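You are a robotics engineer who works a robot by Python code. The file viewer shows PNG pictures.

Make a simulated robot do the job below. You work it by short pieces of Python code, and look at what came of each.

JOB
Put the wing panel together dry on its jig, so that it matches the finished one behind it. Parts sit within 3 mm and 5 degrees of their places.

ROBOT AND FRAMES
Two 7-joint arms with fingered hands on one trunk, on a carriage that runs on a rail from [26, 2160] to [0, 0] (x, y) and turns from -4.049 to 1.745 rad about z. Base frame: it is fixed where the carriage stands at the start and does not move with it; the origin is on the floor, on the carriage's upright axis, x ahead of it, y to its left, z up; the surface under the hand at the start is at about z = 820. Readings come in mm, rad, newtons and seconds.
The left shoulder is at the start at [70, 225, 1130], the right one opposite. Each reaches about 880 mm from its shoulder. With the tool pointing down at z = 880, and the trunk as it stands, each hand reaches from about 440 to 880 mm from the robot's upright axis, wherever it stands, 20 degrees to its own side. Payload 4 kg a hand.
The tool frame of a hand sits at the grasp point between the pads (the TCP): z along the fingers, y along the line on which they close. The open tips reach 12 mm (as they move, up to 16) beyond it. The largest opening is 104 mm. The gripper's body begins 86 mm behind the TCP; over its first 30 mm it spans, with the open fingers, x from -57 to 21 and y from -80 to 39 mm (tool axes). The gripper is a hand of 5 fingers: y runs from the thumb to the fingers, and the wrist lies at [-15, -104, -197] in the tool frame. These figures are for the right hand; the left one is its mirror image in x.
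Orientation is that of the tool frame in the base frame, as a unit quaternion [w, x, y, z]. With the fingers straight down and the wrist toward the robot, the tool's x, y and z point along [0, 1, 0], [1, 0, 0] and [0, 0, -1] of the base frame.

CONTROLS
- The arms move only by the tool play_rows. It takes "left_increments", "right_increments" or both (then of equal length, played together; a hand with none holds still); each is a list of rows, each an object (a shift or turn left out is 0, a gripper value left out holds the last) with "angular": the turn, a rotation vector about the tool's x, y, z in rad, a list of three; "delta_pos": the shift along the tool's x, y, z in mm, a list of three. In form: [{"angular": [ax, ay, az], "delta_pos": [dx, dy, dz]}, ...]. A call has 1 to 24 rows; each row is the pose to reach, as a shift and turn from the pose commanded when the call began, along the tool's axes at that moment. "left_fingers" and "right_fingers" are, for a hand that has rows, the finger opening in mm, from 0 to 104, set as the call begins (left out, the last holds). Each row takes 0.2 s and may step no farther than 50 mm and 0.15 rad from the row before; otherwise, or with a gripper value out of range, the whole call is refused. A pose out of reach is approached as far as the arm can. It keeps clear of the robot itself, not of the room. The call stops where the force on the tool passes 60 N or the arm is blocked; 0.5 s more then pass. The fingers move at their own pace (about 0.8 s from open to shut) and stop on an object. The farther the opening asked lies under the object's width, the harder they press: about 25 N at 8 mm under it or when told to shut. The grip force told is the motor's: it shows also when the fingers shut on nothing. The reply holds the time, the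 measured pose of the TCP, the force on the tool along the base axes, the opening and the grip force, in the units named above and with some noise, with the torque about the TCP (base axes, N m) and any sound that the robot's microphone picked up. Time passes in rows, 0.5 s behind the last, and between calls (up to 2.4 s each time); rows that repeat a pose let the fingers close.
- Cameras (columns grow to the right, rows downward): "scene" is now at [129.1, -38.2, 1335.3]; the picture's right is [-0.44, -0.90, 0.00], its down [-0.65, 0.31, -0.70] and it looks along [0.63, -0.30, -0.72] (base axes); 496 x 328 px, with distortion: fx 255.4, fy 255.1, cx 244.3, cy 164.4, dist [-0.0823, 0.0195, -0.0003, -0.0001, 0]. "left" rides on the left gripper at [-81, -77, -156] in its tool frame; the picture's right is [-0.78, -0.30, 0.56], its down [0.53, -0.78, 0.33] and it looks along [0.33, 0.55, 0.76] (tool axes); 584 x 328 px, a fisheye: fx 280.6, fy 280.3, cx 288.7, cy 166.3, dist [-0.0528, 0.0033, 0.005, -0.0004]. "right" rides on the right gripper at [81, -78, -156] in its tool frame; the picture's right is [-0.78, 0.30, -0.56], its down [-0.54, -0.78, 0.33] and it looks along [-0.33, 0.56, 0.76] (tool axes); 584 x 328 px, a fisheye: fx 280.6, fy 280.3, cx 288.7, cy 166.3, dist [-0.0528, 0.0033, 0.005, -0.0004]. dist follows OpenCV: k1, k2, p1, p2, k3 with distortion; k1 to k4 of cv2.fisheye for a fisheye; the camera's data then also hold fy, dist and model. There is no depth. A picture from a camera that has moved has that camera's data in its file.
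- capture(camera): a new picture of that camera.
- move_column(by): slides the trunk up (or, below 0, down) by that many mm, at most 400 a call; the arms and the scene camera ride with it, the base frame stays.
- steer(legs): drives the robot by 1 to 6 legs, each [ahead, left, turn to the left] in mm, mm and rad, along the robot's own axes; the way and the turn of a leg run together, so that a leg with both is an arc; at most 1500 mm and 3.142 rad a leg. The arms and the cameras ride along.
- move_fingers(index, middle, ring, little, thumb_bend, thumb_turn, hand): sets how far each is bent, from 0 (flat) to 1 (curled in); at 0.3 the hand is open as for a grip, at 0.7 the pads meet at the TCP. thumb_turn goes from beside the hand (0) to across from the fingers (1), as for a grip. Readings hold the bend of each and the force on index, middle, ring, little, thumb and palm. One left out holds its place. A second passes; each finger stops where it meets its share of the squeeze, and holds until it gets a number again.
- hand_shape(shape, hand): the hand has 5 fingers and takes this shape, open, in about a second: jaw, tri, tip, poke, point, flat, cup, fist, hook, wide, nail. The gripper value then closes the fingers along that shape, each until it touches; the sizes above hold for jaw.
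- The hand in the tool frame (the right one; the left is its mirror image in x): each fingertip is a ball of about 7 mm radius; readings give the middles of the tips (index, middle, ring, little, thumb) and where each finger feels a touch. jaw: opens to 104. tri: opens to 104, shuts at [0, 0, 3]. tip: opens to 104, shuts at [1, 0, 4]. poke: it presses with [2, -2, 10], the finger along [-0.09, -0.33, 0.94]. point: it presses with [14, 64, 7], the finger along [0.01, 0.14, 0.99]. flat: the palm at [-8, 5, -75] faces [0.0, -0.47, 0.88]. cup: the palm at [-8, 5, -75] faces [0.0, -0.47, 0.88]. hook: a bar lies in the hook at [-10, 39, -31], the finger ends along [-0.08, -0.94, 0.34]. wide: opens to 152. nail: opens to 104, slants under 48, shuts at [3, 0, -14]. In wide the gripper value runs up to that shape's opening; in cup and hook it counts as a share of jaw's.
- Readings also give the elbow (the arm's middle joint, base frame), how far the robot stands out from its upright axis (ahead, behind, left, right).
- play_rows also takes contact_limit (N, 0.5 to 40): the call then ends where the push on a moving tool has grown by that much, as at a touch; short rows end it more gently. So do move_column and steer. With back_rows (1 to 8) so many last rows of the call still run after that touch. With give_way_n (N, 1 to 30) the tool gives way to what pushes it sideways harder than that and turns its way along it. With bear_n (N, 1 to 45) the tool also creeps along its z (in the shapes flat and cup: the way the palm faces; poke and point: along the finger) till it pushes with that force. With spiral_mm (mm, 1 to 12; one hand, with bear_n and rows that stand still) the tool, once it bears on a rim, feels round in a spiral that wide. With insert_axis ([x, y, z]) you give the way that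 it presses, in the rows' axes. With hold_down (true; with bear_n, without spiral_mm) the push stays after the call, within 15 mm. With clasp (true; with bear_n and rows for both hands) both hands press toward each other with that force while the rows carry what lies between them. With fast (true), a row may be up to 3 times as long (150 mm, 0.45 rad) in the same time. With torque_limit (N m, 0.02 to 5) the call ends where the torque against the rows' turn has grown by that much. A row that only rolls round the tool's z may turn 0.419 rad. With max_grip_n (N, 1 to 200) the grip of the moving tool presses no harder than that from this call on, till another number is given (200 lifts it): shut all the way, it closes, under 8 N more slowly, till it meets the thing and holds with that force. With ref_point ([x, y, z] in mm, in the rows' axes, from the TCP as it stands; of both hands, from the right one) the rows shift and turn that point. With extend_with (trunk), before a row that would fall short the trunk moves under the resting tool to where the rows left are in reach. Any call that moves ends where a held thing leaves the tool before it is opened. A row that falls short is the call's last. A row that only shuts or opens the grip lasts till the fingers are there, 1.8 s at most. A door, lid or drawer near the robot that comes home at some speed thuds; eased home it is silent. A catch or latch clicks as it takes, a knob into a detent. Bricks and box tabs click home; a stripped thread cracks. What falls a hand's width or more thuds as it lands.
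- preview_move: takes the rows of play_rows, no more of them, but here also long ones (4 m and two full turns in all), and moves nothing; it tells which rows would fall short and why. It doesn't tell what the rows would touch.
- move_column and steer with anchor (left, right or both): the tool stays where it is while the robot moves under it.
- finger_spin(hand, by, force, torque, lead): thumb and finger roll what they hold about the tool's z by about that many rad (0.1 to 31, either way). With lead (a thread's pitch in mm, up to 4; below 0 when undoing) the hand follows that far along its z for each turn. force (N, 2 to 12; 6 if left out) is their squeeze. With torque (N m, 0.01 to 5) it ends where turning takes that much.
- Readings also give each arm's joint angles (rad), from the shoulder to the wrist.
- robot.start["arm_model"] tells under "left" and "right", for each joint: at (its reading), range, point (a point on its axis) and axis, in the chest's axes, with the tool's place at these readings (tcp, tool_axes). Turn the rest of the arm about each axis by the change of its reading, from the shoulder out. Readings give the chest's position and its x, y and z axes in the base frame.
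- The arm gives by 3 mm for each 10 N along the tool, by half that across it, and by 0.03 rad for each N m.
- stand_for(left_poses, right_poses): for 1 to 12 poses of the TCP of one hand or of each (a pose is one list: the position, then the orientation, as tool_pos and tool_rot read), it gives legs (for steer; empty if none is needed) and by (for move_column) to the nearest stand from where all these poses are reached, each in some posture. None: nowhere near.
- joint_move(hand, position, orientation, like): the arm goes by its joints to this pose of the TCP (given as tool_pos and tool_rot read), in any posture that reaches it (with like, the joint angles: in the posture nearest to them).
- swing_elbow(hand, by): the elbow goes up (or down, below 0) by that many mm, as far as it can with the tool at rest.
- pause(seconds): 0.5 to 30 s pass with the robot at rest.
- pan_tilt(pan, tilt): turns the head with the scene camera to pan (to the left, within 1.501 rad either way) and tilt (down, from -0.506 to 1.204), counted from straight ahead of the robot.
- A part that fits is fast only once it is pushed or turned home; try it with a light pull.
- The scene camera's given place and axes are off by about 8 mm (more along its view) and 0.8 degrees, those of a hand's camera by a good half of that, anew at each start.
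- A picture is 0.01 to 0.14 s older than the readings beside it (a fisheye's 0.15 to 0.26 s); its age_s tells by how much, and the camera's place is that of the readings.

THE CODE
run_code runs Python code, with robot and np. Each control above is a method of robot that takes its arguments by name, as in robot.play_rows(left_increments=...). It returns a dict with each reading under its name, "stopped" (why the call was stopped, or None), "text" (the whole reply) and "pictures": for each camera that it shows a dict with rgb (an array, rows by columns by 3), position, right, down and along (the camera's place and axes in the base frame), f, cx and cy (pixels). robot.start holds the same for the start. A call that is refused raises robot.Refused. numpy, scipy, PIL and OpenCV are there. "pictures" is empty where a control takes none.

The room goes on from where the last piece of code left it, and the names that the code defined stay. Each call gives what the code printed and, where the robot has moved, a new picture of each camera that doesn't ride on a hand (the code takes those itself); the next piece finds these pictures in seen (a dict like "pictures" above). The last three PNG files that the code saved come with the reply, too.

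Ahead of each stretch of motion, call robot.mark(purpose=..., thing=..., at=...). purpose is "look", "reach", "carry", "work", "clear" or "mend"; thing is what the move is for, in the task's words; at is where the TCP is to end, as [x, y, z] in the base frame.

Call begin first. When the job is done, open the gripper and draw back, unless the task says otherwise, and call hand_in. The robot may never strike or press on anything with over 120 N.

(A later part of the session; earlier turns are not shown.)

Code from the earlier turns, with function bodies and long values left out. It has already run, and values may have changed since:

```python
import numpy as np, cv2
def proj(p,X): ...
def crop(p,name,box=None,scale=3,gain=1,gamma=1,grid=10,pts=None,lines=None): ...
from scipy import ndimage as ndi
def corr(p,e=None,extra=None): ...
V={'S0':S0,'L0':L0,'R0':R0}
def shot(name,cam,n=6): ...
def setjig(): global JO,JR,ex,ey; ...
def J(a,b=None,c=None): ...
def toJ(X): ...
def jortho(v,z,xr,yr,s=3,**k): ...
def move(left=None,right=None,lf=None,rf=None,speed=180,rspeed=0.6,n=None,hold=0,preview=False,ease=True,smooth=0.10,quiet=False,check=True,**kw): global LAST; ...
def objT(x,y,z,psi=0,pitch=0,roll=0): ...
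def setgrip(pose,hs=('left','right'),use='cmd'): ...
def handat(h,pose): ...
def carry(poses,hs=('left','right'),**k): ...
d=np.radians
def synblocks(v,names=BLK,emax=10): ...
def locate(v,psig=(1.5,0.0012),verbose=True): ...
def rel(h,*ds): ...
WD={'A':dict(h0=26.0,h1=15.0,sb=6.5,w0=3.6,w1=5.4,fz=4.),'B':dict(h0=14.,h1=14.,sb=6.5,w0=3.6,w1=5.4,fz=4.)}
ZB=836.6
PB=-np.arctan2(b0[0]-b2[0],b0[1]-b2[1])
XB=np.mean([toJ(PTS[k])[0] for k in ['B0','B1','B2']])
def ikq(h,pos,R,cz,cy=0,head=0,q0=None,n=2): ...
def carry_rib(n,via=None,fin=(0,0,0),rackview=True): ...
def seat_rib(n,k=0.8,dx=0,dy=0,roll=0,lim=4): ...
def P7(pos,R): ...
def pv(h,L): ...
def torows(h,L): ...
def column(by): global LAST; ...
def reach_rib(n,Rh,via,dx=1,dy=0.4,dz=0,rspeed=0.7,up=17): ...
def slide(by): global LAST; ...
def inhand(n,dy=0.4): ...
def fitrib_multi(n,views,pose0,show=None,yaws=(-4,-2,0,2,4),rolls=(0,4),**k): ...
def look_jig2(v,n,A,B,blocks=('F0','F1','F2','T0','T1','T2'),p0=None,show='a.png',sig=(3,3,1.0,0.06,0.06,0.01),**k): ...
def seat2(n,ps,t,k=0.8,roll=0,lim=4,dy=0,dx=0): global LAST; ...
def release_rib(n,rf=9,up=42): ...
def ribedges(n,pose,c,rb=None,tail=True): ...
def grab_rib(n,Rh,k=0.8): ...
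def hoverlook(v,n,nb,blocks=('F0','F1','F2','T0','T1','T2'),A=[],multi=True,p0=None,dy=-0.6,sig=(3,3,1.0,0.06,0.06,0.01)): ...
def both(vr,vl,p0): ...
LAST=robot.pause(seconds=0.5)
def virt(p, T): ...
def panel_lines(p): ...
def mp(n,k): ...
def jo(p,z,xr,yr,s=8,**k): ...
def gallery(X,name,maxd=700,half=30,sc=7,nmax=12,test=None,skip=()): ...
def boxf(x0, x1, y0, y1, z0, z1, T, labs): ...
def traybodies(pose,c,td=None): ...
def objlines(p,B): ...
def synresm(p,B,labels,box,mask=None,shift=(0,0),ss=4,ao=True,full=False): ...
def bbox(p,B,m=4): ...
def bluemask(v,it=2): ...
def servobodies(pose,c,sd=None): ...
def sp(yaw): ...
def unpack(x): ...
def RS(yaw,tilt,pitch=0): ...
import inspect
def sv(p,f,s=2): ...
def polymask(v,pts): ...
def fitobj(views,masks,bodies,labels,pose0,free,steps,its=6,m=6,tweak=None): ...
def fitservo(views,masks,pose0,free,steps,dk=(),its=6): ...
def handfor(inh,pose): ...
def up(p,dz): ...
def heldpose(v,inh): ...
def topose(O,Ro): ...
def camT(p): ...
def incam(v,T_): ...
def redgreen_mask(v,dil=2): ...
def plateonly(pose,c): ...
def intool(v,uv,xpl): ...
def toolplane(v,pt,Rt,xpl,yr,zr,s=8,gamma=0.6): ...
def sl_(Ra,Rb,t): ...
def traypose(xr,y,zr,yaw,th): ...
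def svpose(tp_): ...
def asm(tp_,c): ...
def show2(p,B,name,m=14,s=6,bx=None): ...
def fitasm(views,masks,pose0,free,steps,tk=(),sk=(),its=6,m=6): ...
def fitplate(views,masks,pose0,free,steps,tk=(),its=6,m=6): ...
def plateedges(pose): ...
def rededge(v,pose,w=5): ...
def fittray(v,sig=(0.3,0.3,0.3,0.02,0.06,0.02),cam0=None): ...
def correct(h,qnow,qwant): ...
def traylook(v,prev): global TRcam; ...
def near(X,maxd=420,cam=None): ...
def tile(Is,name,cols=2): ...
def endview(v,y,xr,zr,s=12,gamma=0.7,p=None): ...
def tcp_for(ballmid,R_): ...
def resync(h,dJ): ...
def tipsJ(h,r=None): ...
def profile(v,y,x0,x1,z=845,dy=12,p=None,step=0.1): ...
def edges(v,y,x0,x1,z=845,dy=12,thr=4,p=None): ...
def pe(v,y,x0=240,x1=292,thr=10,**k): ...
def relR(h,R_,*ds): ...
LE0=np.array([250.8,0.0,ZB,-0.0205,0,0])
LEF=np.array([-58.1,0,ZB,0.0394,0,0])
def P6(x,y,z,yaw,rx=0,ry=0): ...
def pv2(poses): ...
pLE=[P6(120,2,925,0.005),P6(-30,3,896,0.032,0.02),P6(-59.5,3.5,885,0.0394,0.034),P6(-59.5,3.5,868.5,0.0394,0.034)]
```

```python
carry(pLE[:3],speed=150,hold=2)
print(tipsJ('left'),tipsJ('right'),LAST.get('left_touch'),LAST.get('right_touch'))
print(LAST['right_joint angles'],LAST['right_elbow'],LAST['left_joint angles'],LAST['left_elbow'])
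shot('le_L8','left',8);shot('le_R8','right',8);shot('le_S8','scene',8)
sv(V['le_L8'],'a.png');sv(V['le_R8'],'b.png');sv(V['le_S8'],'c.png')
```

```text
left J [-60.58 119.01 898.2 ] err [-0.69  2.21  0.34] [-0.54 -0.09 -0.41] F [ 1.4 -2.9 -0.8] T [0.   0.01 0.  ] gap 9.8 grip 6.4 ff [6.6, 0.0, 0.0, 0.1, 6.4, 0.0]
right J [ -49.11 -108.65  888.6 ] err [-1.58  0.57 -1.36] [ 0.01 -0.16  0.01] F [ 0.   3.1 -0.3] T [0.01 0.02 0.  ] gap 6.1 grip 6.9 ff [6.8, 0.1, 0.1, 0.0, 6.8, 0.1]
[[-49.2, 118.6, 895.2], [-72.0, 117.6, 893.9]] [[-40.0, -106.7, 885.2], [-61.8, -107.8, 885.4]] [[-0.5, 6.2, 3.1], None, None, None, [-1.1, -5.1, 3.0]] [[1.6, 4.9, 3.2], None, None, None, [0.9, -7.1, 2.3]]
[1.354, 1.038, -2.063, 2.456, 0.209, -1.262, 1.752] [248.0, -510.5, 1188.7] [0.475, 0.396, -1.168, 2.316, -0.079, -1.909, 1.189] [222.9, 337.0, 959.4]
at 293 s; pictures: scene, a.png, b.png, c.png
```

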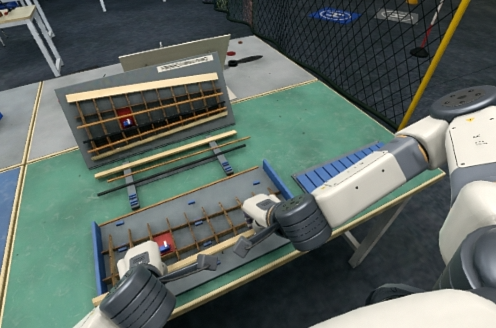

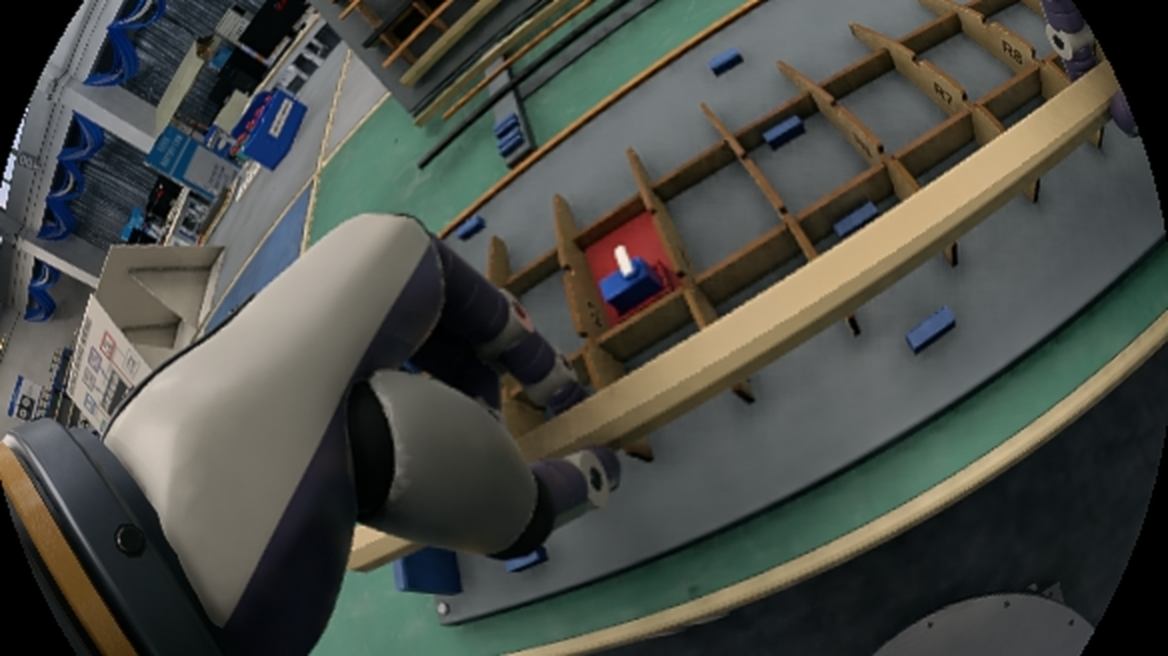

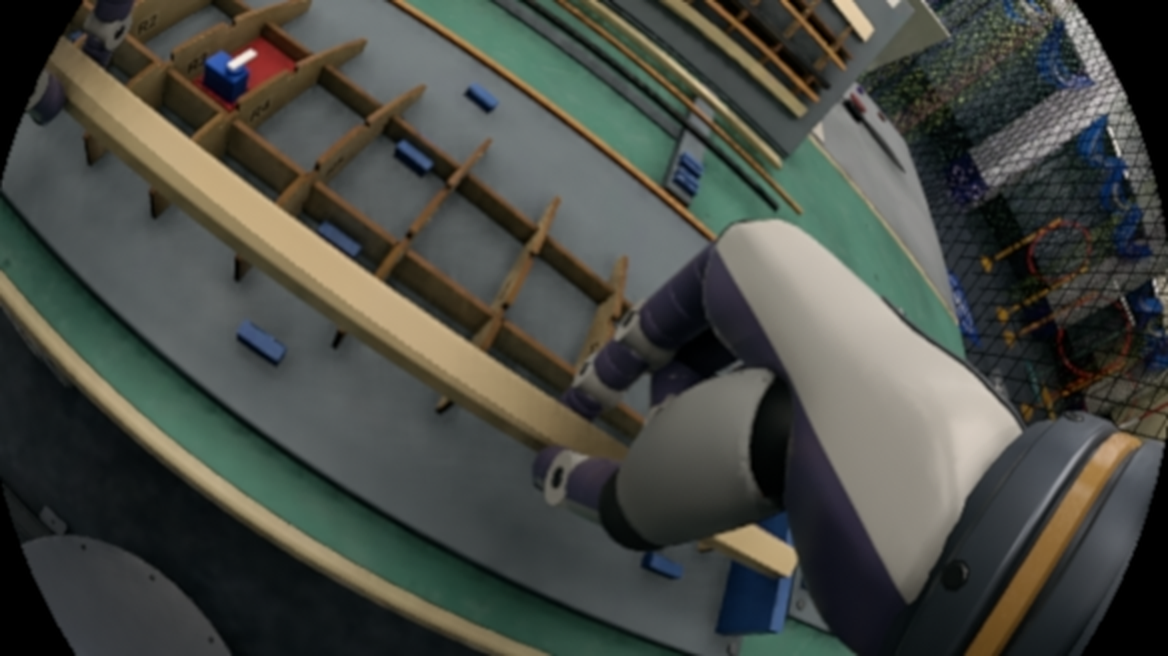

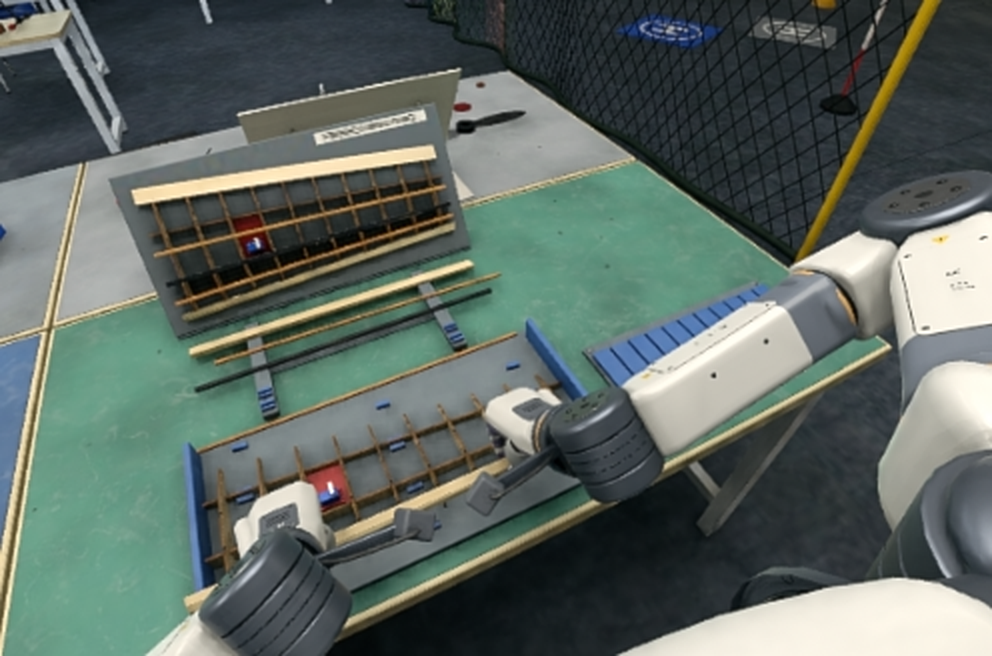

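```python
for v in ('le_L8','le_R8'):
    synblocks(v,['F0','F1','F2','T0','T1','T2'],emax=9);locate(v)
def carryover(v0,v1,pose0,yl):
    O,Ro=objT(*pose0);X=O+Ro@np.array([0,yl,0]);c0,R0=camT(corr(V[v0]));c1,R1=camT(corr(V[v1]))
    dR=R1@R0.T;return toJ(c1+dR@(X-c0)),np.degrees(topose(O,dR@Ro)[3:])
def stripnow(vL0,vR0,vL,vR,pose0,yl=114,yr=-113):
    a,ea=carryover(vL0,vL,pose0,yl);b,eb=carryover(vR0,vR,pose0,yr);t=(0-yr)/(yl-yr);c=b+t*(a-b)
    dv=a-b;q=np.r_[c,np.arctan2(-dv[0],dv[1]),np.arctan2(dv[2],dv[1]),d((ea[2]+eb[2])/2)]
    print('  L',a.round(1),ea.round(1),'R',b.round(1),eb.round(1),'->',q.round(4).tolist());return q
LEP=lambda y:{'FB':(0,0),'FT':(0,7.4),'RD':(2.7*(y+250)/350,7.4+6.0*(y+250)/350),'BT':(12.2,15.4+y*0.0135),'BB':(12.2,0)}
def striplines(p,pose,prof,L=249.4,keys=None):
    O,Ro=objT(*pose);ys_=np.linspace(-L,L,41);out=[]
    for k in (keys or prof(0).keys()): out.append(proj(p,np.array([O+Ro@np.array([prof(y)[k][0],y,prof(y)[k][1]]) for y in ys_])))
    for y in (-L,L):
        c=[O+Ro@np.array([a,y,b]) for a,b in prof(y).values()];out.append(proj(p,np.array(c+c[:1])))
    return out
def walllines(p):
    out=[]
    for s_ in (1,-1):
        for y,z in ((250.3,872.4),(258.3,872.4),(250.3,ZB)): out.append(proj(p,np.array([J(x,s_*y,z) for x in np.linspace(-75,163,20)])))
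    return out
def edgeoff(v,pose,prof,key,ys,w=2.5,sign=0,dy=8):
    # apparent x offset (mm) of an edge from the model
    O,Ro=objT(*pose);out=[];p=corr(V[v]);I=np.asarray(p['rgb'],np.float32).mean(-1);ss=np.arange(-w,w+.01,0.1)
    for y in ys:
        acc=0
        for yy in np.linspace(y-dy,y+dy,13):
            a,b=prof(yy)[key];uv=proj(p,O+np.stack([a+ss,np.full_like(ss,yy),np.full_like(ss,b)],-1)@Ro.T);acc=acc+ndi.map_coordinates(I,[uv[:,1],uv[:,0]],order=3,mode='nearest')
        g=np.gradient(ndi.gaussian_filter1d(acc/13,2))/0.1;g=np.abs(g) if sign==0 else g*sign;i=np.argmax(g);out.append(round(float(ss[i]),2) if g[i]>3 else None)
    return out
for k,sg_ in (('FT',1),('BT',-1)): print('ref',k,edgeoff('le_L7',LE0,LEP,k,(85,40,0,-60),sign=sg_),edgeoff('le_R7',LE0,LEP,k,(60,0,-40,-85),sign=sg_))
q8=stripnow('le_L7','le_R7','le_L8','le_R8',LE0)
for k,sg_ in (('FT',1),('BT',-1)): print('now',k,edgeoff('le_L8',q8,LEP,k,(85,40,0,-60),sign=sg_),edgeoff('le_R8',q8,LEP,k,(60,0,-40,-85),sign=sg_))
def endpics(vL,vR,q,prof,name='a.png',L=249.4,s=9,half=38):
    Is=[]
    for v,y in ((vL,L),(vR,-L)):
        p=corr(V[v]);O,Ro=objT(*q);u=proj(p,O+Ro@np.array([5,y,4]));H,W=p['rgb'].shape[:2]
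        x0=int(np.clip(u[0]-half,0,W-2*half));y0=int(np.clip(u[1]-half,0,H-2*half));bx=(x0,y0,x0+2*half,y0+2*half)
        Is+=[crop(p,None,bx,s,gamma=0.65,lines=striplines(p,q,prof,L)+walllines(p)),crop(p,None,bx,s,gamma=0.65)]
    tile(Is,name)
endpics('le_L8','le_R8',q8,LEP)
```

```text
le_L8 [('F0', [-1.9, -1.2], 17.9, 0.48, 'X'), ('F1', [0.3, 2.0], 4.3, 0.8, ''), ('T0', [-0.5, 0.0], 21.9, 0.66, 'X'), ('T1', [0.3, 1.7], 15.2, 0.7, 'X')]
le_L8 cam [ 1.24 -0.53  0.51] [-0.   -0.01  0.  ] tcp shift [ 1.26 -0.54  0.52] res [-0. -0.]
le_R8 [('F1', [-1.3, 0.2], 3.6, 0.77, ''), ('F2', [-1.8, -0.1], 10.9, 0.67, 'X'), ('T1', [-1.1, 0.5], 12.4, 0.78, 'X'), ('T2', [4.6, -1.9], 10.3, 0.0, 'X')]
le_R8 cam [ 0.71 -0.72  0.12] [-0.   -0.01 -0.  ] tcp shift [ 0.72 -0.74  0.13] res [ 0. -0.]
ref FT [-0.8, -0.8, -0.8, -0.7] [0.0, -0.1, -0.1, -0.2]
ref BT [-0.6, -0.7, -0.7, -0.8] [0.5, 0.3, 0.2, 0.2]
  L [-62.6 118.8 888.7] [ 2.1  1.6 -0.1] R [ -53.8 -108.4  878.7] [ 2.   1.8 -0.1] -> [-58.1407, 4.6822, 883.6679, 0.0387, 0.0438, -0.0019]
now FT [-0.7, -0.6, -0.5, -0.3] [-0.7, -0.6, -0.5, -0.4]
now BT [-0.5, -0.4, -0.2, -0.2] [-0.3, -0.3, -0.2, -0.1]
at 293 s; pictures: a.png
```

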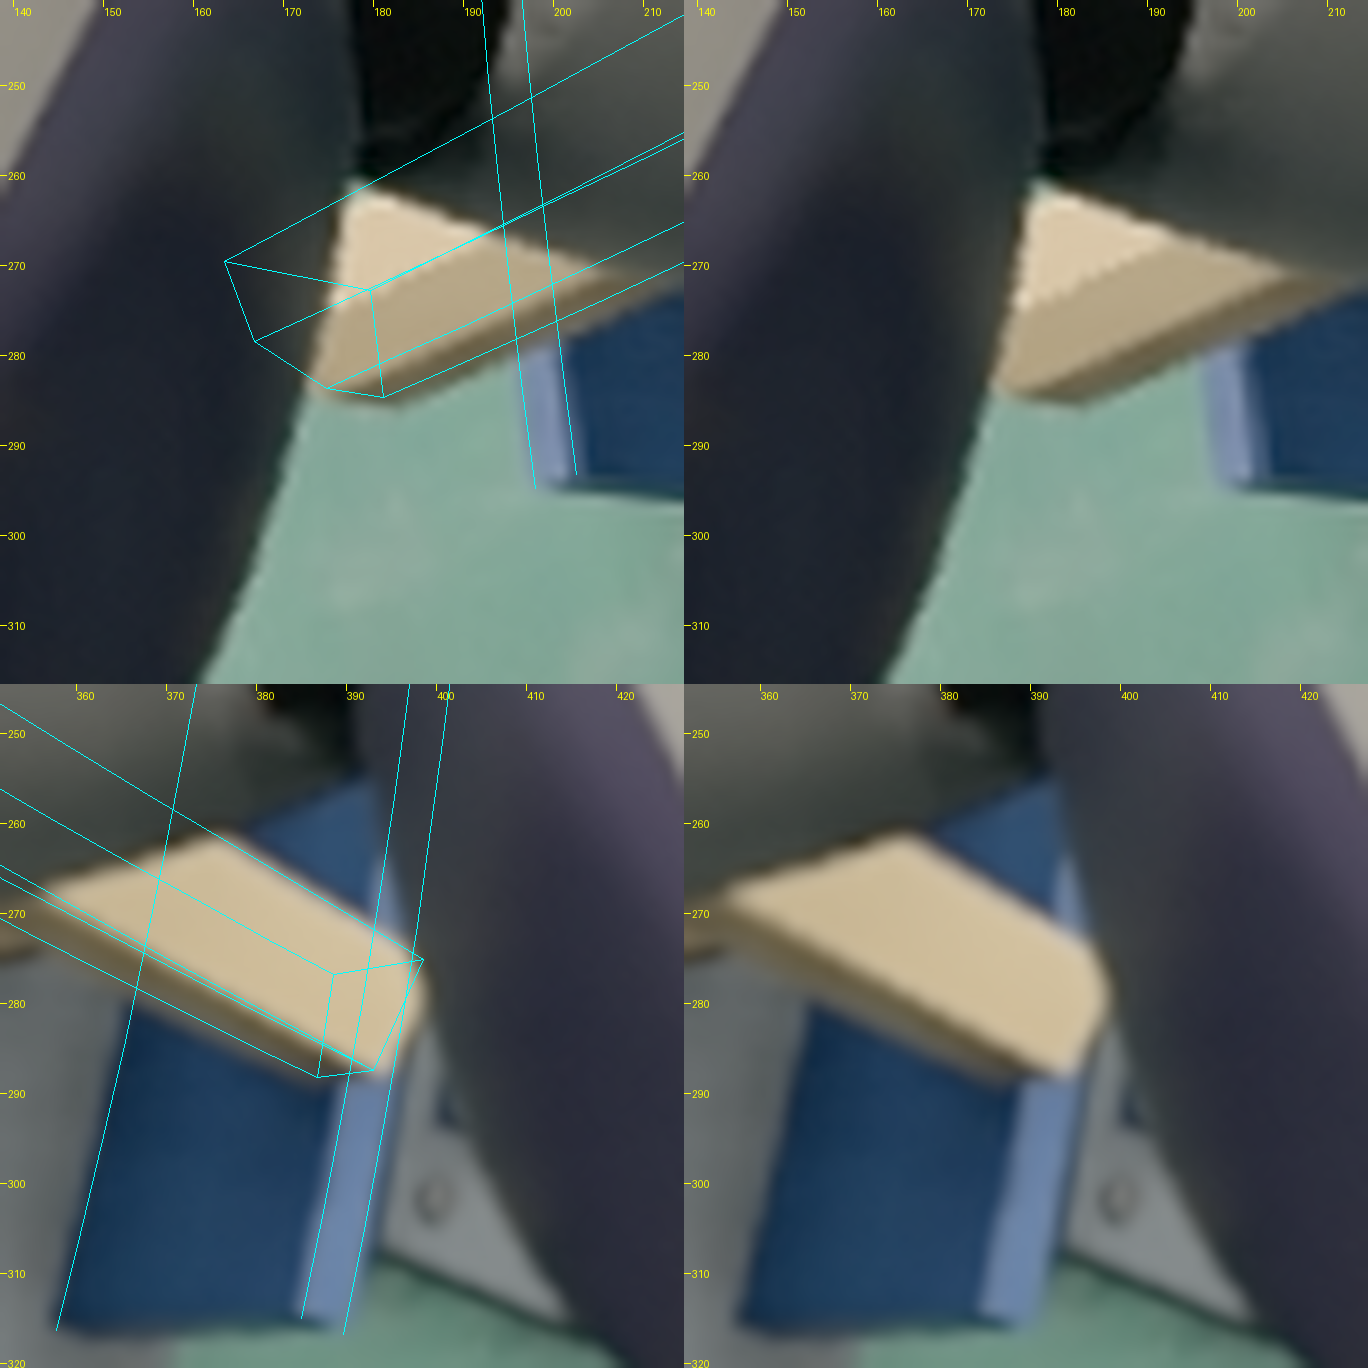

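```python
q8[0]-=0.55
def stripto(qnow,*qs,dy=0.0):
    L_=[correct('left',qnow,q_) for q_ in qs];R_=[correct('right',qnow,q_) for q_ in qs]
    if dy:
        L_=[(p_+JR@np.array([0,-dy,0]),r_) for p_,r_ in L_];R_=[(p_+JR@np.array([0,dy,0]),r_) for p_,r_ in R_]
    return dict(left=L_,right=R_)
qA=P6(-58.6,3.6,867.0,0.0394,0.037)
move(**stripto(q8,qA,dy=0.5),speed=25,contact_limit=3)
qB=qA.copy();qB[1]=-2.6
move(**stripto(qA,qB),speed=4,ease=False,contact_limit=1.6,hold=1)
shot('le_L9','left',8);shot('le_R9','right',8)
for v in ('le_L9','le_R9'):
    synblocks(v,['F1'],emax=9);locate(v)
q9=stripnow('le_L7','le_R7','le_L9','le_R9',LE0)
for k,sg_ in (('FT',1),('BT',-1)): print('now',k,edgeoff('le_L9',q9,LEP,k,(85,40,0,-60),sign=sg_),edgeoff('le_R9',q9,LEP,k,(60,0,-40,-85),sign=sg_))
endpics('le_L9','le_R9',q9,LEP)
```

```text
left J [-60.16 117.72 880.  ] err [-0.3   2.4  -0.42] [ 0.09 -0.11 -0.28] F [-0.8 -0.2  0.2] T [ 0.   -0.01  0.02] gap 9.8 grip 7.2 ff [6.4, 0.0, 0.0, 0.0, 6.4, 0.1]
right J [ -48.08 -110.83  874.  ] err [-0.73 -1.09 -0.06] [ 0.32 -0.18 -0.04] F [-0.3  0.6  0.3] T [ 0.01 -0.01 -0.04] gap 5.5 grip 6.9 ff [7.1, 0.0, 0.0, 0.1, 6.9, 0.1]
STOPPED: stopped in row 8 (right hand): the force on the tool changed by as much as was asked; the commanded pose now lies on the row's line, as far along as the tool got
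left J [-58.68 111.74 878.7 ] err [ 1.18  0.3  -1.72] [ 0.09 -0.27 -0.29] F [ 0.2  0.5 -0.8] T [-0.03  0.    0.01] gap 9.8 grip 7.2 ff [6.4, 0.0, 0.0, 0.0, 6.4, 0.0]
right J [ -46.53 -114.91  872.3 ] err [ 0.82 -0.   -1.76] [ 0.32 -0.18 -0.04] F [-0.7  0.5  0.2] T [ 0.    0.   -0.01] gap 5.5 grip 7.3 ff [7.0, 0.0, 0.1, 0.1, 7.1, 0.0]
le_L9 [('F1', [0.2, -1.2], 4.2, 0.7, '')]
le_L9 cam [-0.48  0.53 -0.27] [0. 0. 0.] tcp shift [-0.49  0.54 -0.27] res [-0.  0.]
le_R9 [('F1', [0.4, -0.3], 3.3, 0.71, '')]
le_R9 cam [-0.3   0.1  -0.09] [0. 0. 0.] tcp shift [-0.31  0.11 -0.1 ] res [-0.  0.]
  L [-63.1 112.8 870.6] [ 2.2  1.7 -0.1] R [ -53.  -114.   863.6] [ 1.9  1.7 -0.1] -> [-58.0557, -1.064, 867.1031, 0.0444, 0.0308, -0.0016]
now FT [-0.6, -0.5, -0.3, -0.1] [-0.2, -0.2, -0.2, -0.1]
now BT [-0.5, -0.4, -0.3, -0.1] [0.2, 0.1, 0.1, 0.1]
at 297 s; pictures: scene, a.png
```

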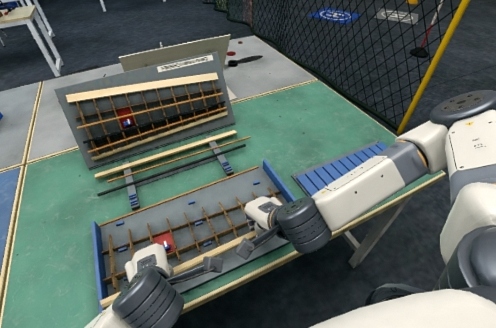

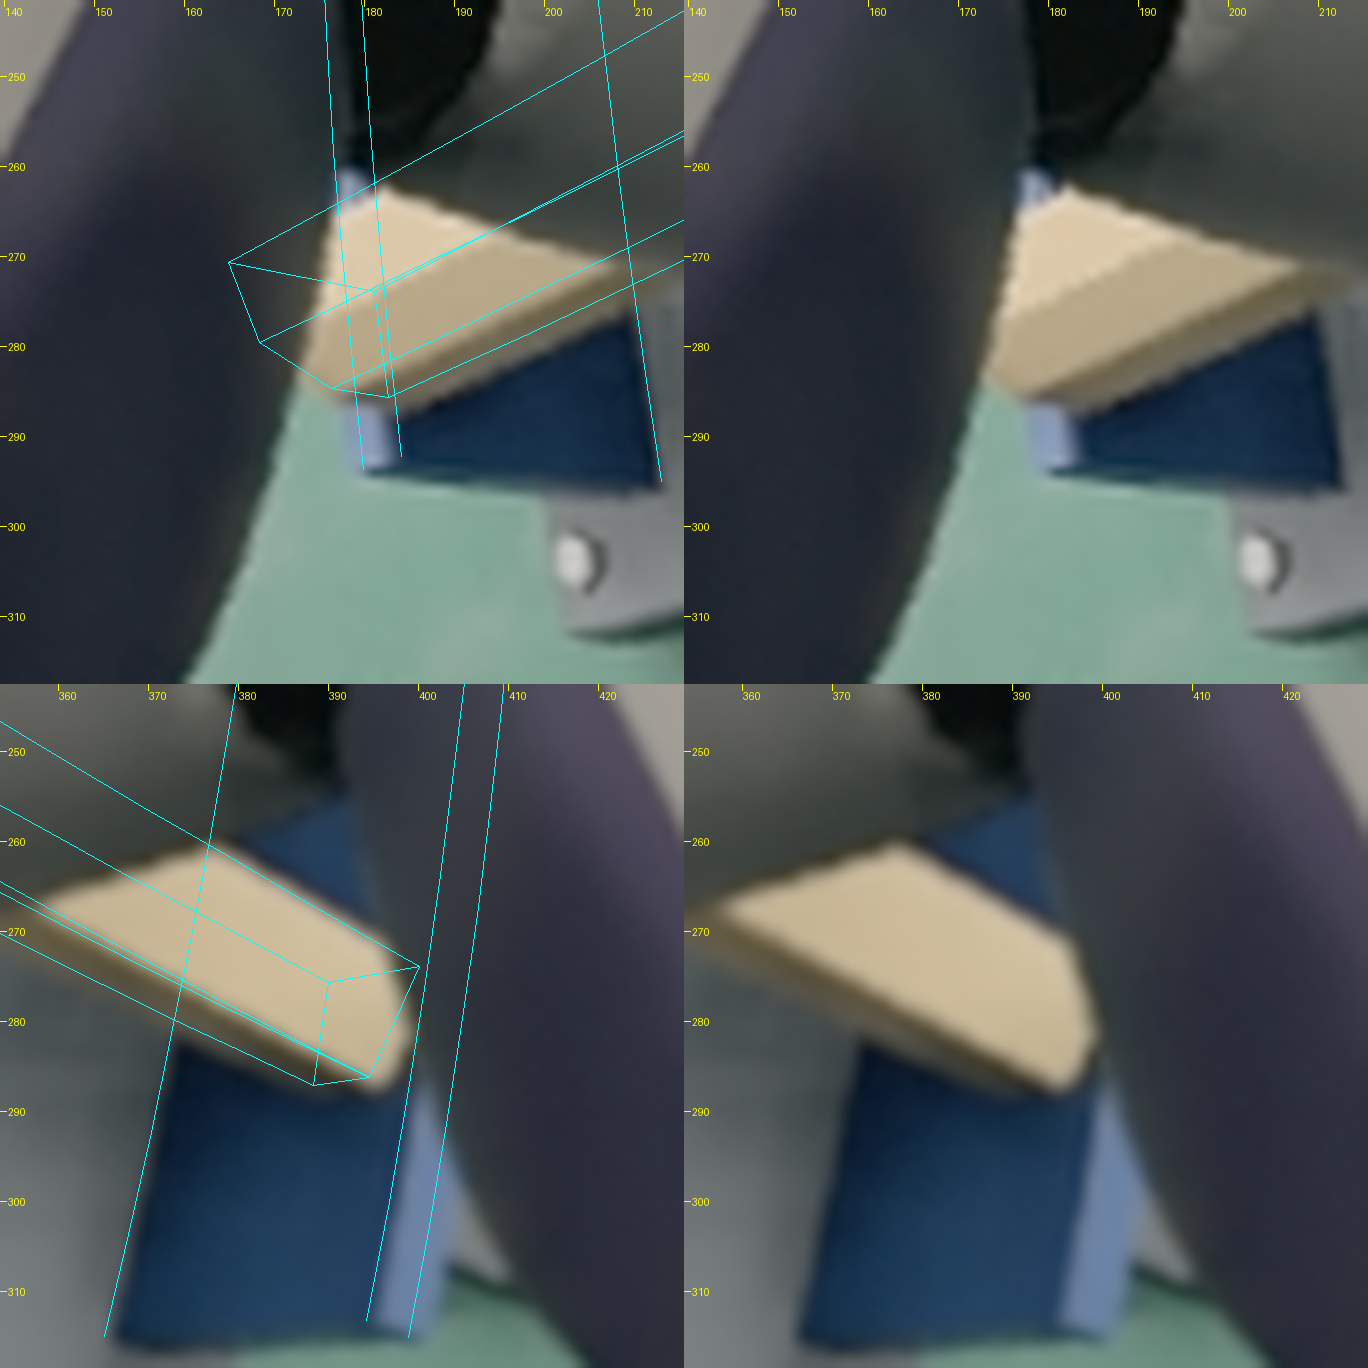

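```python
q9c=P6(-58.35,-1.06,867.1,0.0460,0.0308)
qC=P6(-58.3,-0.6,ZB+19.5,0.0394,0.004)
move(**stripto(q9c,qC),speed=20,contact_limit=3,hold=1)
def striplook(tag,ref,prof,keys,names=('F1',),pics=True,L=249.4):
    vL,vR=tag+'L',tag+'R';shot(vL,'left',8);shot(vR,'right',8)
    for v in (vL,vR): synblocks(v,list(names),emax=9);locate(v)
    q=stripnow(ref[0],ref[1],vL,vR,ref[2],*ref[3:])
    for k,sg_ in keys: print('now',k,edgeoff(vL,q,prof,k,(85,40,0,-60),sign=sg_),edgeoff(vR,q,prof,k,(60,0,-40,-85),sign=sg_))
    return q
LEref=('le_L7','le_R7',LE0)
q10=striplook('le10',LEref,LEP,(('FT',1),('BT',-1)))
for v,nm,bx in (('le10L','a.png',(270,30,570,270)),('le10R','b.png',(20,30,320,270))):
    p=corr(V[v]);crop(p,nm,bx,5,gamma=0.65,lines=panel_lines(p)+striplines(p,q10,LEP,keys=('FB','BT')))
```

```text
left J [-58.99 112.64 866.3 ] err [ 0.09  0.41 -0.1 ] [0.16 0.07 0.06] F [ 0.1 -0.2 -0.5] T [-0.03  0.01  0.03] gap 9.8 grip 7.1 ff [6.5, 0.0, 0.0, 0.1, 6.4, 0.0]
right J [ -48.34 -113.84  866.3 ] err [-0.28  0.46  0.18] [ 0.16 -0.42  0.22] F [-1.4  1.  -0.3] T [0.   0.03 0.02] gap 5.4 grip 7.0 ff [7.2, 0.1, 0.0, 0.0, 7.1, 0.0]
le10L [('F1', [-1.7, -0.5], 6.9, 0.69, 'X')]
Traceback (most recent call last):
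  File "code221", line 11, in <module>
    q10=striplook('le10',LEref,LEP,(('FT',1),('BT',-1)))
  File "code221", line 6, in striplook
    for v in (vL,vR): synblocks(v,list(names),emax=9);locate(v)
                                                      ~~~~~~^^^
ValueError: cannot reshape array of size 0 into shape (2,)
at 298 s; pictures: scene
```

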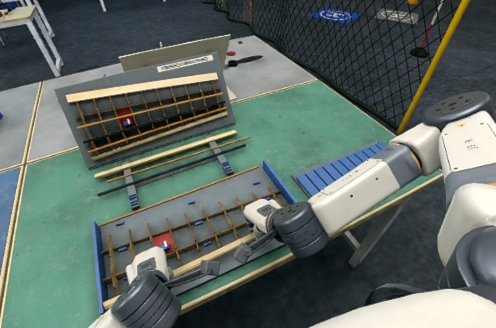

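```python
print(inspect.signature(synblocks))
def striplook(tag,ref,prof,keys,names=('F1','T1'),emax=18,new=True):
    vL,vR=tag+'L',tag+'R'
    if new: shot(vL,'left',8);shot(vR,'right',8)
    for v in (vL,vR):
        synblocks(v,list(names),emax=emax)
        try: locate(v)
        except Exception as e_: print('no locate',v)
    q=stripnow(ref[0],ref[1],vL,vR,ref[2],*ref[3:])
    for k,sg_ in keys: print('now',k,edgeoff(vL,q,prof,k,(85,40,0,-60),sign=sg_),edgeoff(vR,q,prof,k,(60,0,-40,-85),sign=sg_))
    return q
LEref=('le_L7','le_R7',LE0)
q10=striplook('le10',LEref,LEP,(('FT',1),('BT',-1)),new=False)
for v,nm,bx in (('le10L','a.png',(270,30,570,270)),('le10R','b.png',(20,30,320,270))):
    p=corr(V[v]);crop(p,nm,bx,5,gamma=0.65,lines=panel_lines(p)+striplines(p,q10,LEP,keys=('FB','BT')))
```

```text
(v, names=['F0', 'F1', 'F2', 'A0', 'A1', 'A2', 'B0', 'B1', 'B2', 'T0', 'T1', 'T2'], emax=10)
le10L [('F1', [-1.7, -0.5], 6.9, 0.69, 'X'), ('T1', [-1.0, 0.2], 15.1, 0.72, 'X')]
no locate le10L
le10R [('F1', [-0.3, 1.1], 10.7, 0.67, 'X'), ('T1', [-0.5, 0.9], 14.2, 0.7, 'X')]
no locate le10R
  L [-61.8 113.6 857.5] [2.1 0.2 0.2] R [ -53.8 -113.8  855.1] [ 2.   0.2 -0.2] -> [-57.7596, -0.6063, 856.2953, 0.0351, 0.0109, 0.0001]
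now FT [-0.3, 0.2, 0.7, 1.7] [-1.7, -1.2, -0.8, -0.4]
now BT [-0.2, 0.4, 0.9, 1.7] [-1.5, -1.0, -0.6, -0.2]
at 298 s; pictures: a.png, b.png
```

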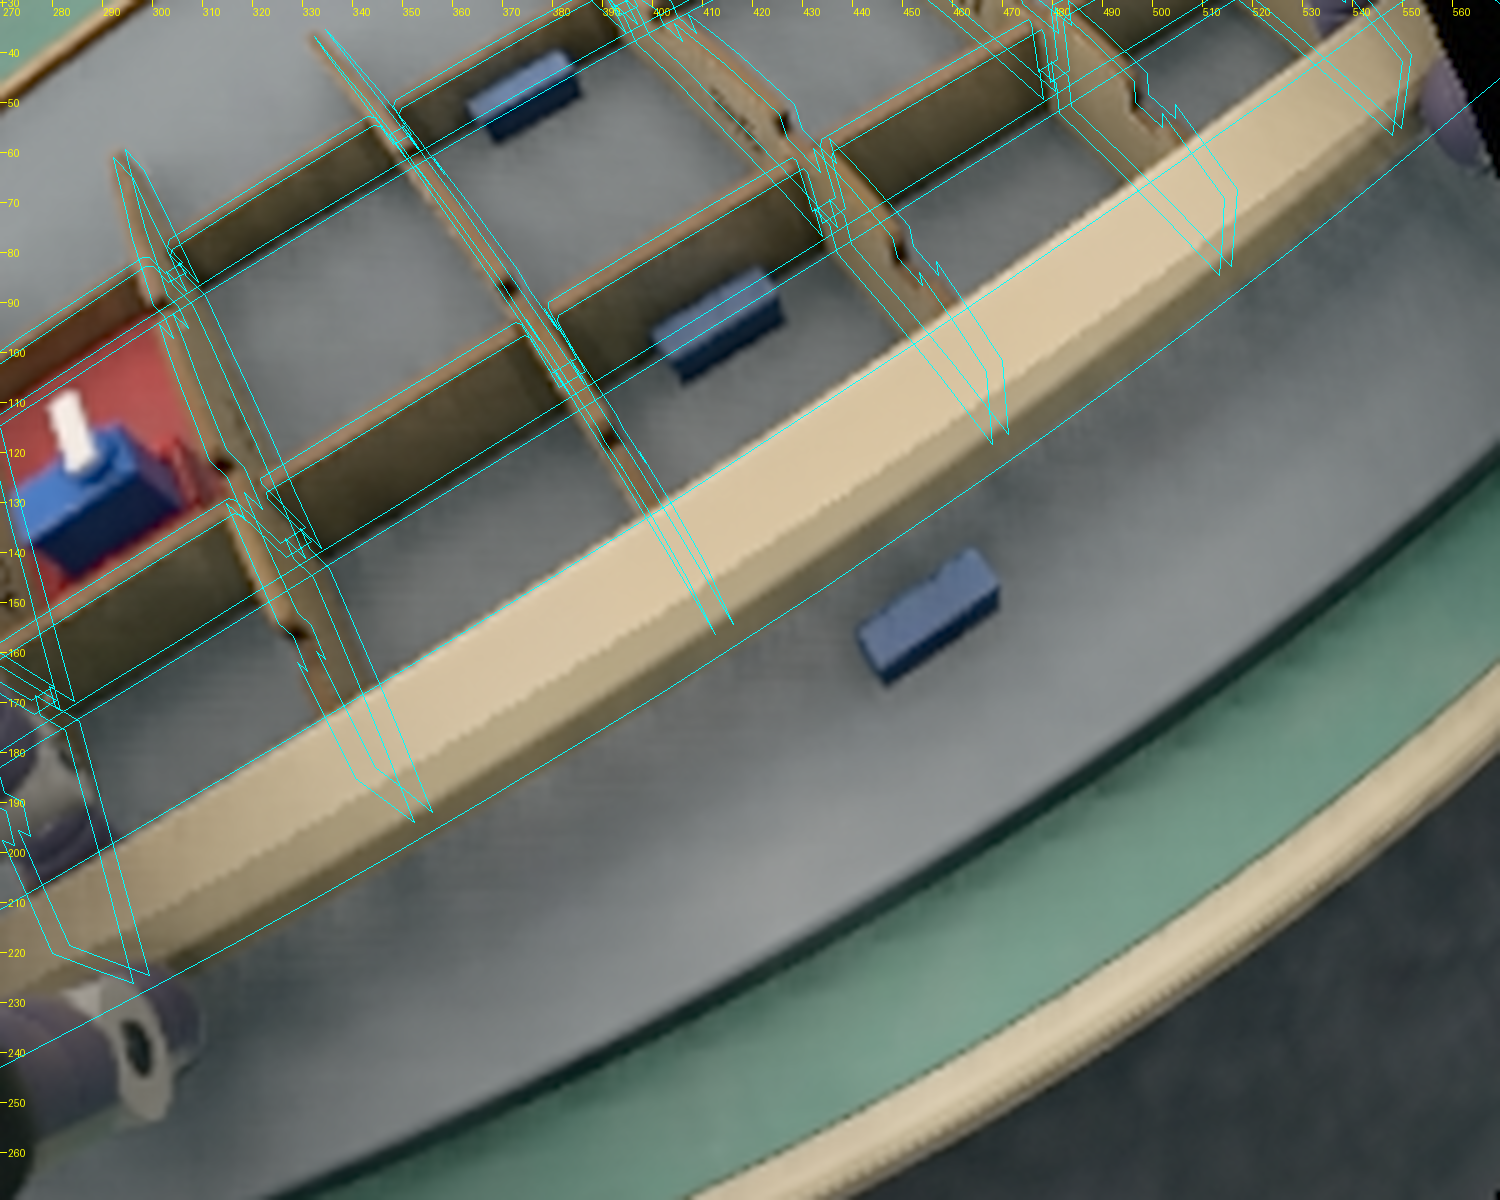

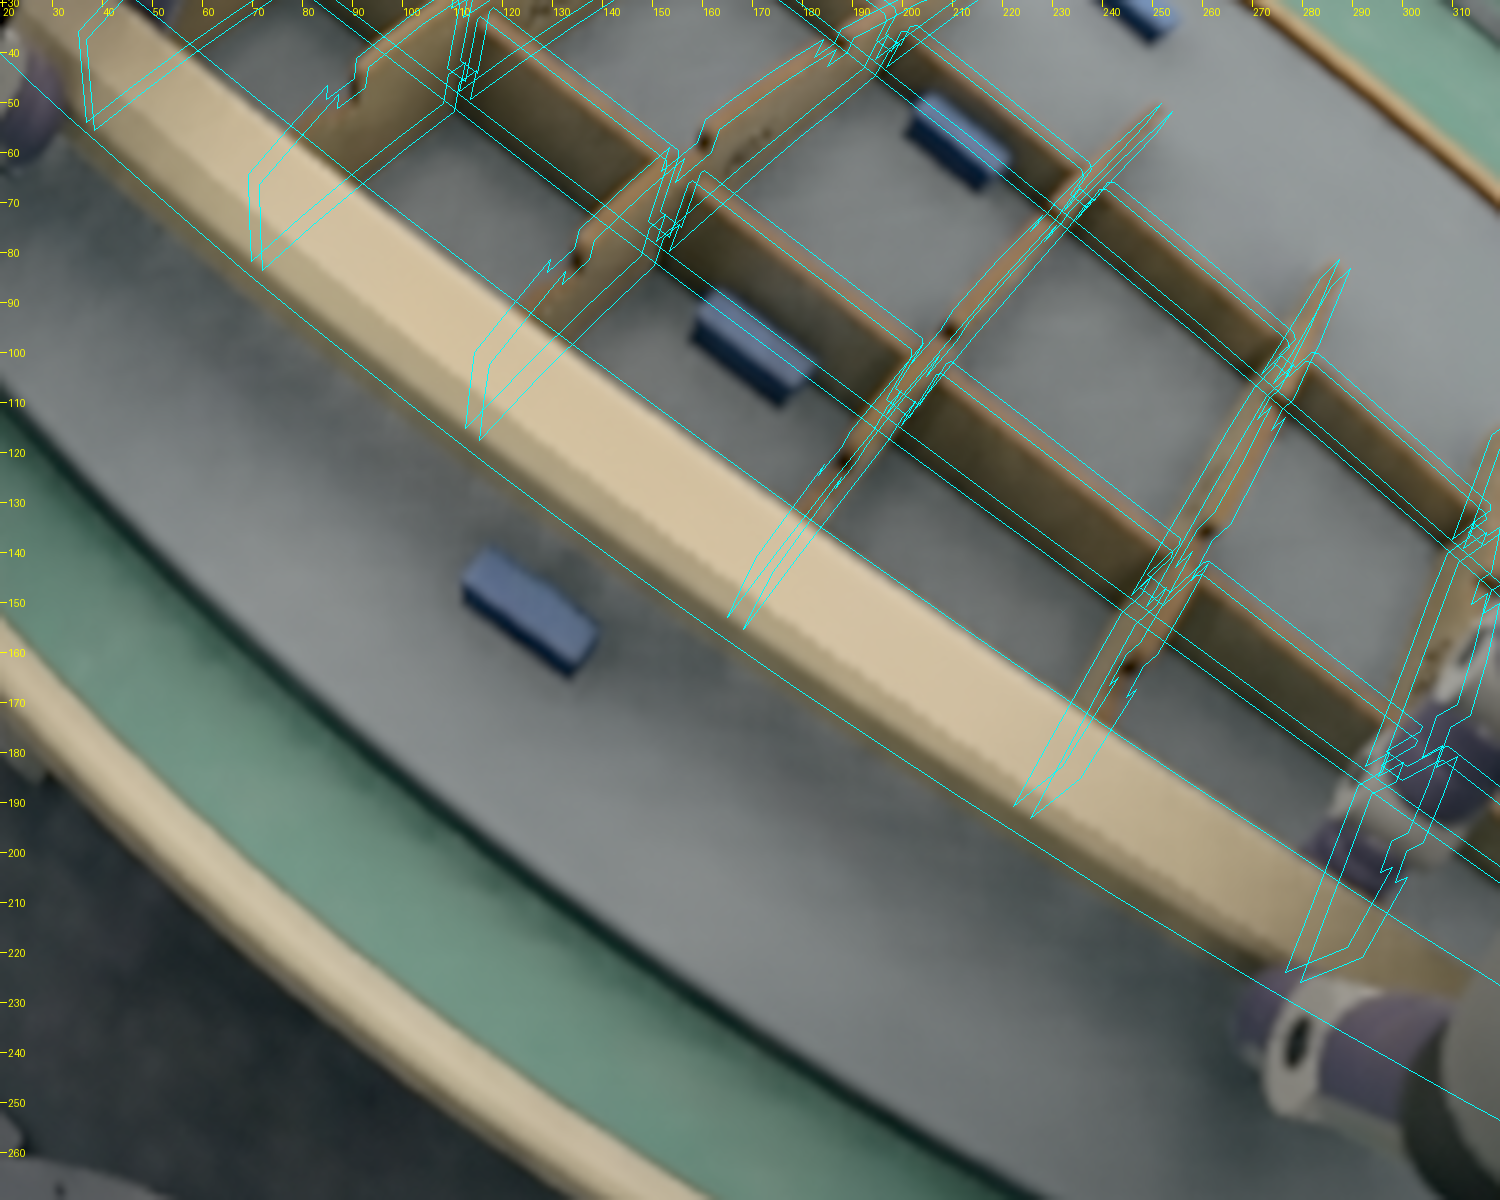

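```python
def webH(k,y):
    w=WD[k];return (w['h0']+w['h1'])/2+(w['h0']-w['h1'])*y/498.6
def webx(k,y): return 0.0 if k=='A' else XB-PB*y
def lineprof(p,I,P0,P1,nrm3,w=3.0,n=15):
    ss=np.arange(-w,w+.01,0.1);acc=0
    for t in np.linspace(0,1,n):
        uv=proj(p,(P0+t*(P1-P0))+ss[:,None]*nrm3);acc=acc+ndi.map_coordinates(I,[uv[:,1],uv[:,0]],order=3,mode='nearest')
    return ss,acc/n
def inview(p,X,m=6):
    uv=proj(p,X);H,W=p['rgb'].shape[:2];return m<uv[0]<W-m and m<uv[1]<H-m and (p['cam']=='scene' or np.hypot(uv[0]-p['cx'],uv[1]-p['cy'])<275)
def peak(ss,pr,sign,lo=-2.5,hi=2.5):
    g=sign*np.gradient(ndi.gaussian_filter1d(pr,1.5))/0.1;ok=(ss>=lo)&(ss<=hi);i=np.argmax(np.where(ok,g,-1e9));
    if i<=0 or i>=len(ss)-1 or not(ok[i-1] and ok[i+1]): return None,0
    wd=np.clip(g-0.5*g[i],0,None)*(np.abs(ss-ss[i])<1.5);return float((wd*ss).sum()/wd.sum()),float(g[i])
def weboffs(v,k,ys,p=None):
    # apparent x offset of the web's top face (mid of its two edges) in bays centred at ys
    p=p or corr(V[v]);I=np.asarray(p['rgb'],np.float32);C=I[...,0]-I[...,2];Lm=I[...,0];out=[]
    for y in ys:
        f=lambda yy,dx:J(webx(k,yy)+dx,yy,ZB+webH(k,yy))
        if not inview(p,f(y,0)): out.append(None);continue
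        a,ga=peak(*lineprof(p,Lm,f(y-10,-1.5),f(y+10,-1.5),JR@[1,0,0]),1,-2.2,2.2);b,gb=peak(*lineprof(p,C,f(y-10,1.5),f(y+10,1.5),JR@[1,0,0]),-1,-2.2,2.2)
        out.append((None if a is None else round(a,2),None if b is None else round(b,2)))
    return out
for v in ('le_L8','le_L9','le10L'): print(v,V[v].get('extra'),'A',weboffs(v,'A',(50,0,-50)),'B',weboffs(v,'B',(50,0,-50)))
for v in ('le_R8','le_R9','le10R'): print(v,V[v].get('extra'),'A',weboffs(v,'A',(50,0,-50)),'B',weboffs(v,'B',(50,0,-50)))
```

```text
le_L8 [ 1.23 -0.54  0.51 -0.   -0.    0.  ] A [(-0.52, -0.26), (-0.34, -0.12), (-0.24, 0.0)] B [(-0.83, -0.19), (-0.68, -0.4), (-0.53, 0.01)]
le_L9 [-0.47  0.53 -0.27  0.    0.    0.  ] A [(0.21, 0.5), (0.33, 0.65), (0.53, 0.79)] B [(0.9, 1.54), (0.95, 1.59), (1.08, 1.58)]
le10L None A [(0.56, 0.72), (0.74, 0.93), (0.85, 1.11)] B [(0.75, 1.36), (0.78, 1.48), (1.02, 1.5)]
le_R8 [ 0.7  -0.73  0.12 -0.   -0.   -0.  ] A [(-0.39, 0.08), (-0.46, -0.01), (-0.39, 0.05)] B [(-0.89, -0.07), (-1.08, -0.46), (-0.99, -0.16)]
le_R9 [-0.3   0.11 -0.09  0.    0.    0.  ] A [(0.33, 0.83), (0.25, 0.71), (0.18, 0.68)] B [(0.53, 1.43), (0.34, 1.36), (0.34, 1.2)]
le10R None A [(-1.32, -0.8), (-1.4, -0.95), (-1.45, -1.01)] B [(-1.55, -0.76), (-1.69, -0.79), (-1.75, -1.06)]
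at 298 s; pictures: none, as the robot has not moved
```

```python
q10c=P6(-57.9,-0.6,856.2,0.047,0.006)
qD=P6(-58.2,-0.5,ZB+16,0.0394,0.002);qE=P6(-58.2,-0.4,ZB-1.0,0.0394,0.0)
move(**stripto(q10c,qD,qE),speed=12,contact_limit=2.5,hold=1)
print(tipsJ('left'),tipsJ('right'),LAST.get('left_touch'),LAST.get('right_touch'))
q11=striplook('le11',LEref,LEP,(('FT',1),('BT',-1)))
print('A',weboffs('le11L','A',(50,0,-50)),weboffs('le11R','A',(50,0,-50)))
endpics('le11L','le11R',q11,LEP)
tile([crop(V['le11L'],None,(270,30,570,270),3,gamma=0.65),crop(V['le11R'],None,(20,30,320,270),3,gamma=0.65)],'b.png')
```

```text
STOPPED: stopped in row 9 (right hand): the force on the tool changed by as much as was asked; the commanded pose now lies on the row's line, as far along as the tool got
left J [-58.29 112.95 851.3 ] err [0.23 0.49 0.  ] [-0.24 -0.02 -0.17] F [ 0.  -0.1  0.3] T [ 0.01 -0.05 -0.01] gap 10.1 grip 7.5 ff [6.1, 0.0, 0.1, 0.0, 6.4, 0.1]
right J [ -48.94 -114.05  851.6 ] err [0.29 0.1  0.  ] [-0.09 -0.18  0.16] F [-0.1  0.1  0.5] T [ 0.02 -0.01  0.  ] gap 5.1 grip 7.0 ff [7.3, 0.1, 0.0, 0.0, 7.0, 0.0]
[[-46.9, 112.3, 848.3], [-69.4, 111.3, 847.9]] [[-39.3, -111.9, 846.6], [-61.3, -115.3, 848.2]] [[-1.0, 6.3, 2.8], None, None, None, [-0.2, -5.1, 3.1]] [[0.8, 5.6, 4.1], None, None, None, [0.0, -5.7, 2.6]]
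le11L [('F1', [0.1, -1.5], 22.2, 0.71, 'X'), ('T1', [-0.5, -1.1], 7.7, 0.73, '')]
le11L cam [-0.52  0.29 -1.04] [0.   0.01 0.  ] tcp shift [-0.56  0.3  -1.05] res [0. 0.]
le11R [('F1', [0.4, -3.5], 20.2, 0.73, 'X'), ('T1', [-0.1, -1.4], 12.7, 0.74, 'X')]
no locate le11R
  L [-61.7 113.2 841.5] [ 1.6 -0.5  0. ] R [ -53.4 -112.1  842.9] [ 1.5 -0.4 -0.1] -> [-57.5668, 0.0635, 842.2202, 0.0367, -0.0062, -0.0002]
now FT [-1.1, -1.1, -1.2, -1.1] [0.7, 0.5, 0.5, 0.4]
now BT [-0.9, -1.0, -1.0, -1.1] [1.2, 0.9, 0.8, 0.7]
A [(-0.61, -0.37), (-0.48, -0.27), (-0.37, -0.16)] [(1.36, 1.79), (1.32, 1.7), (1.33, 1.69)]
at 300 s; pictures: scene, a.png, b.png
```

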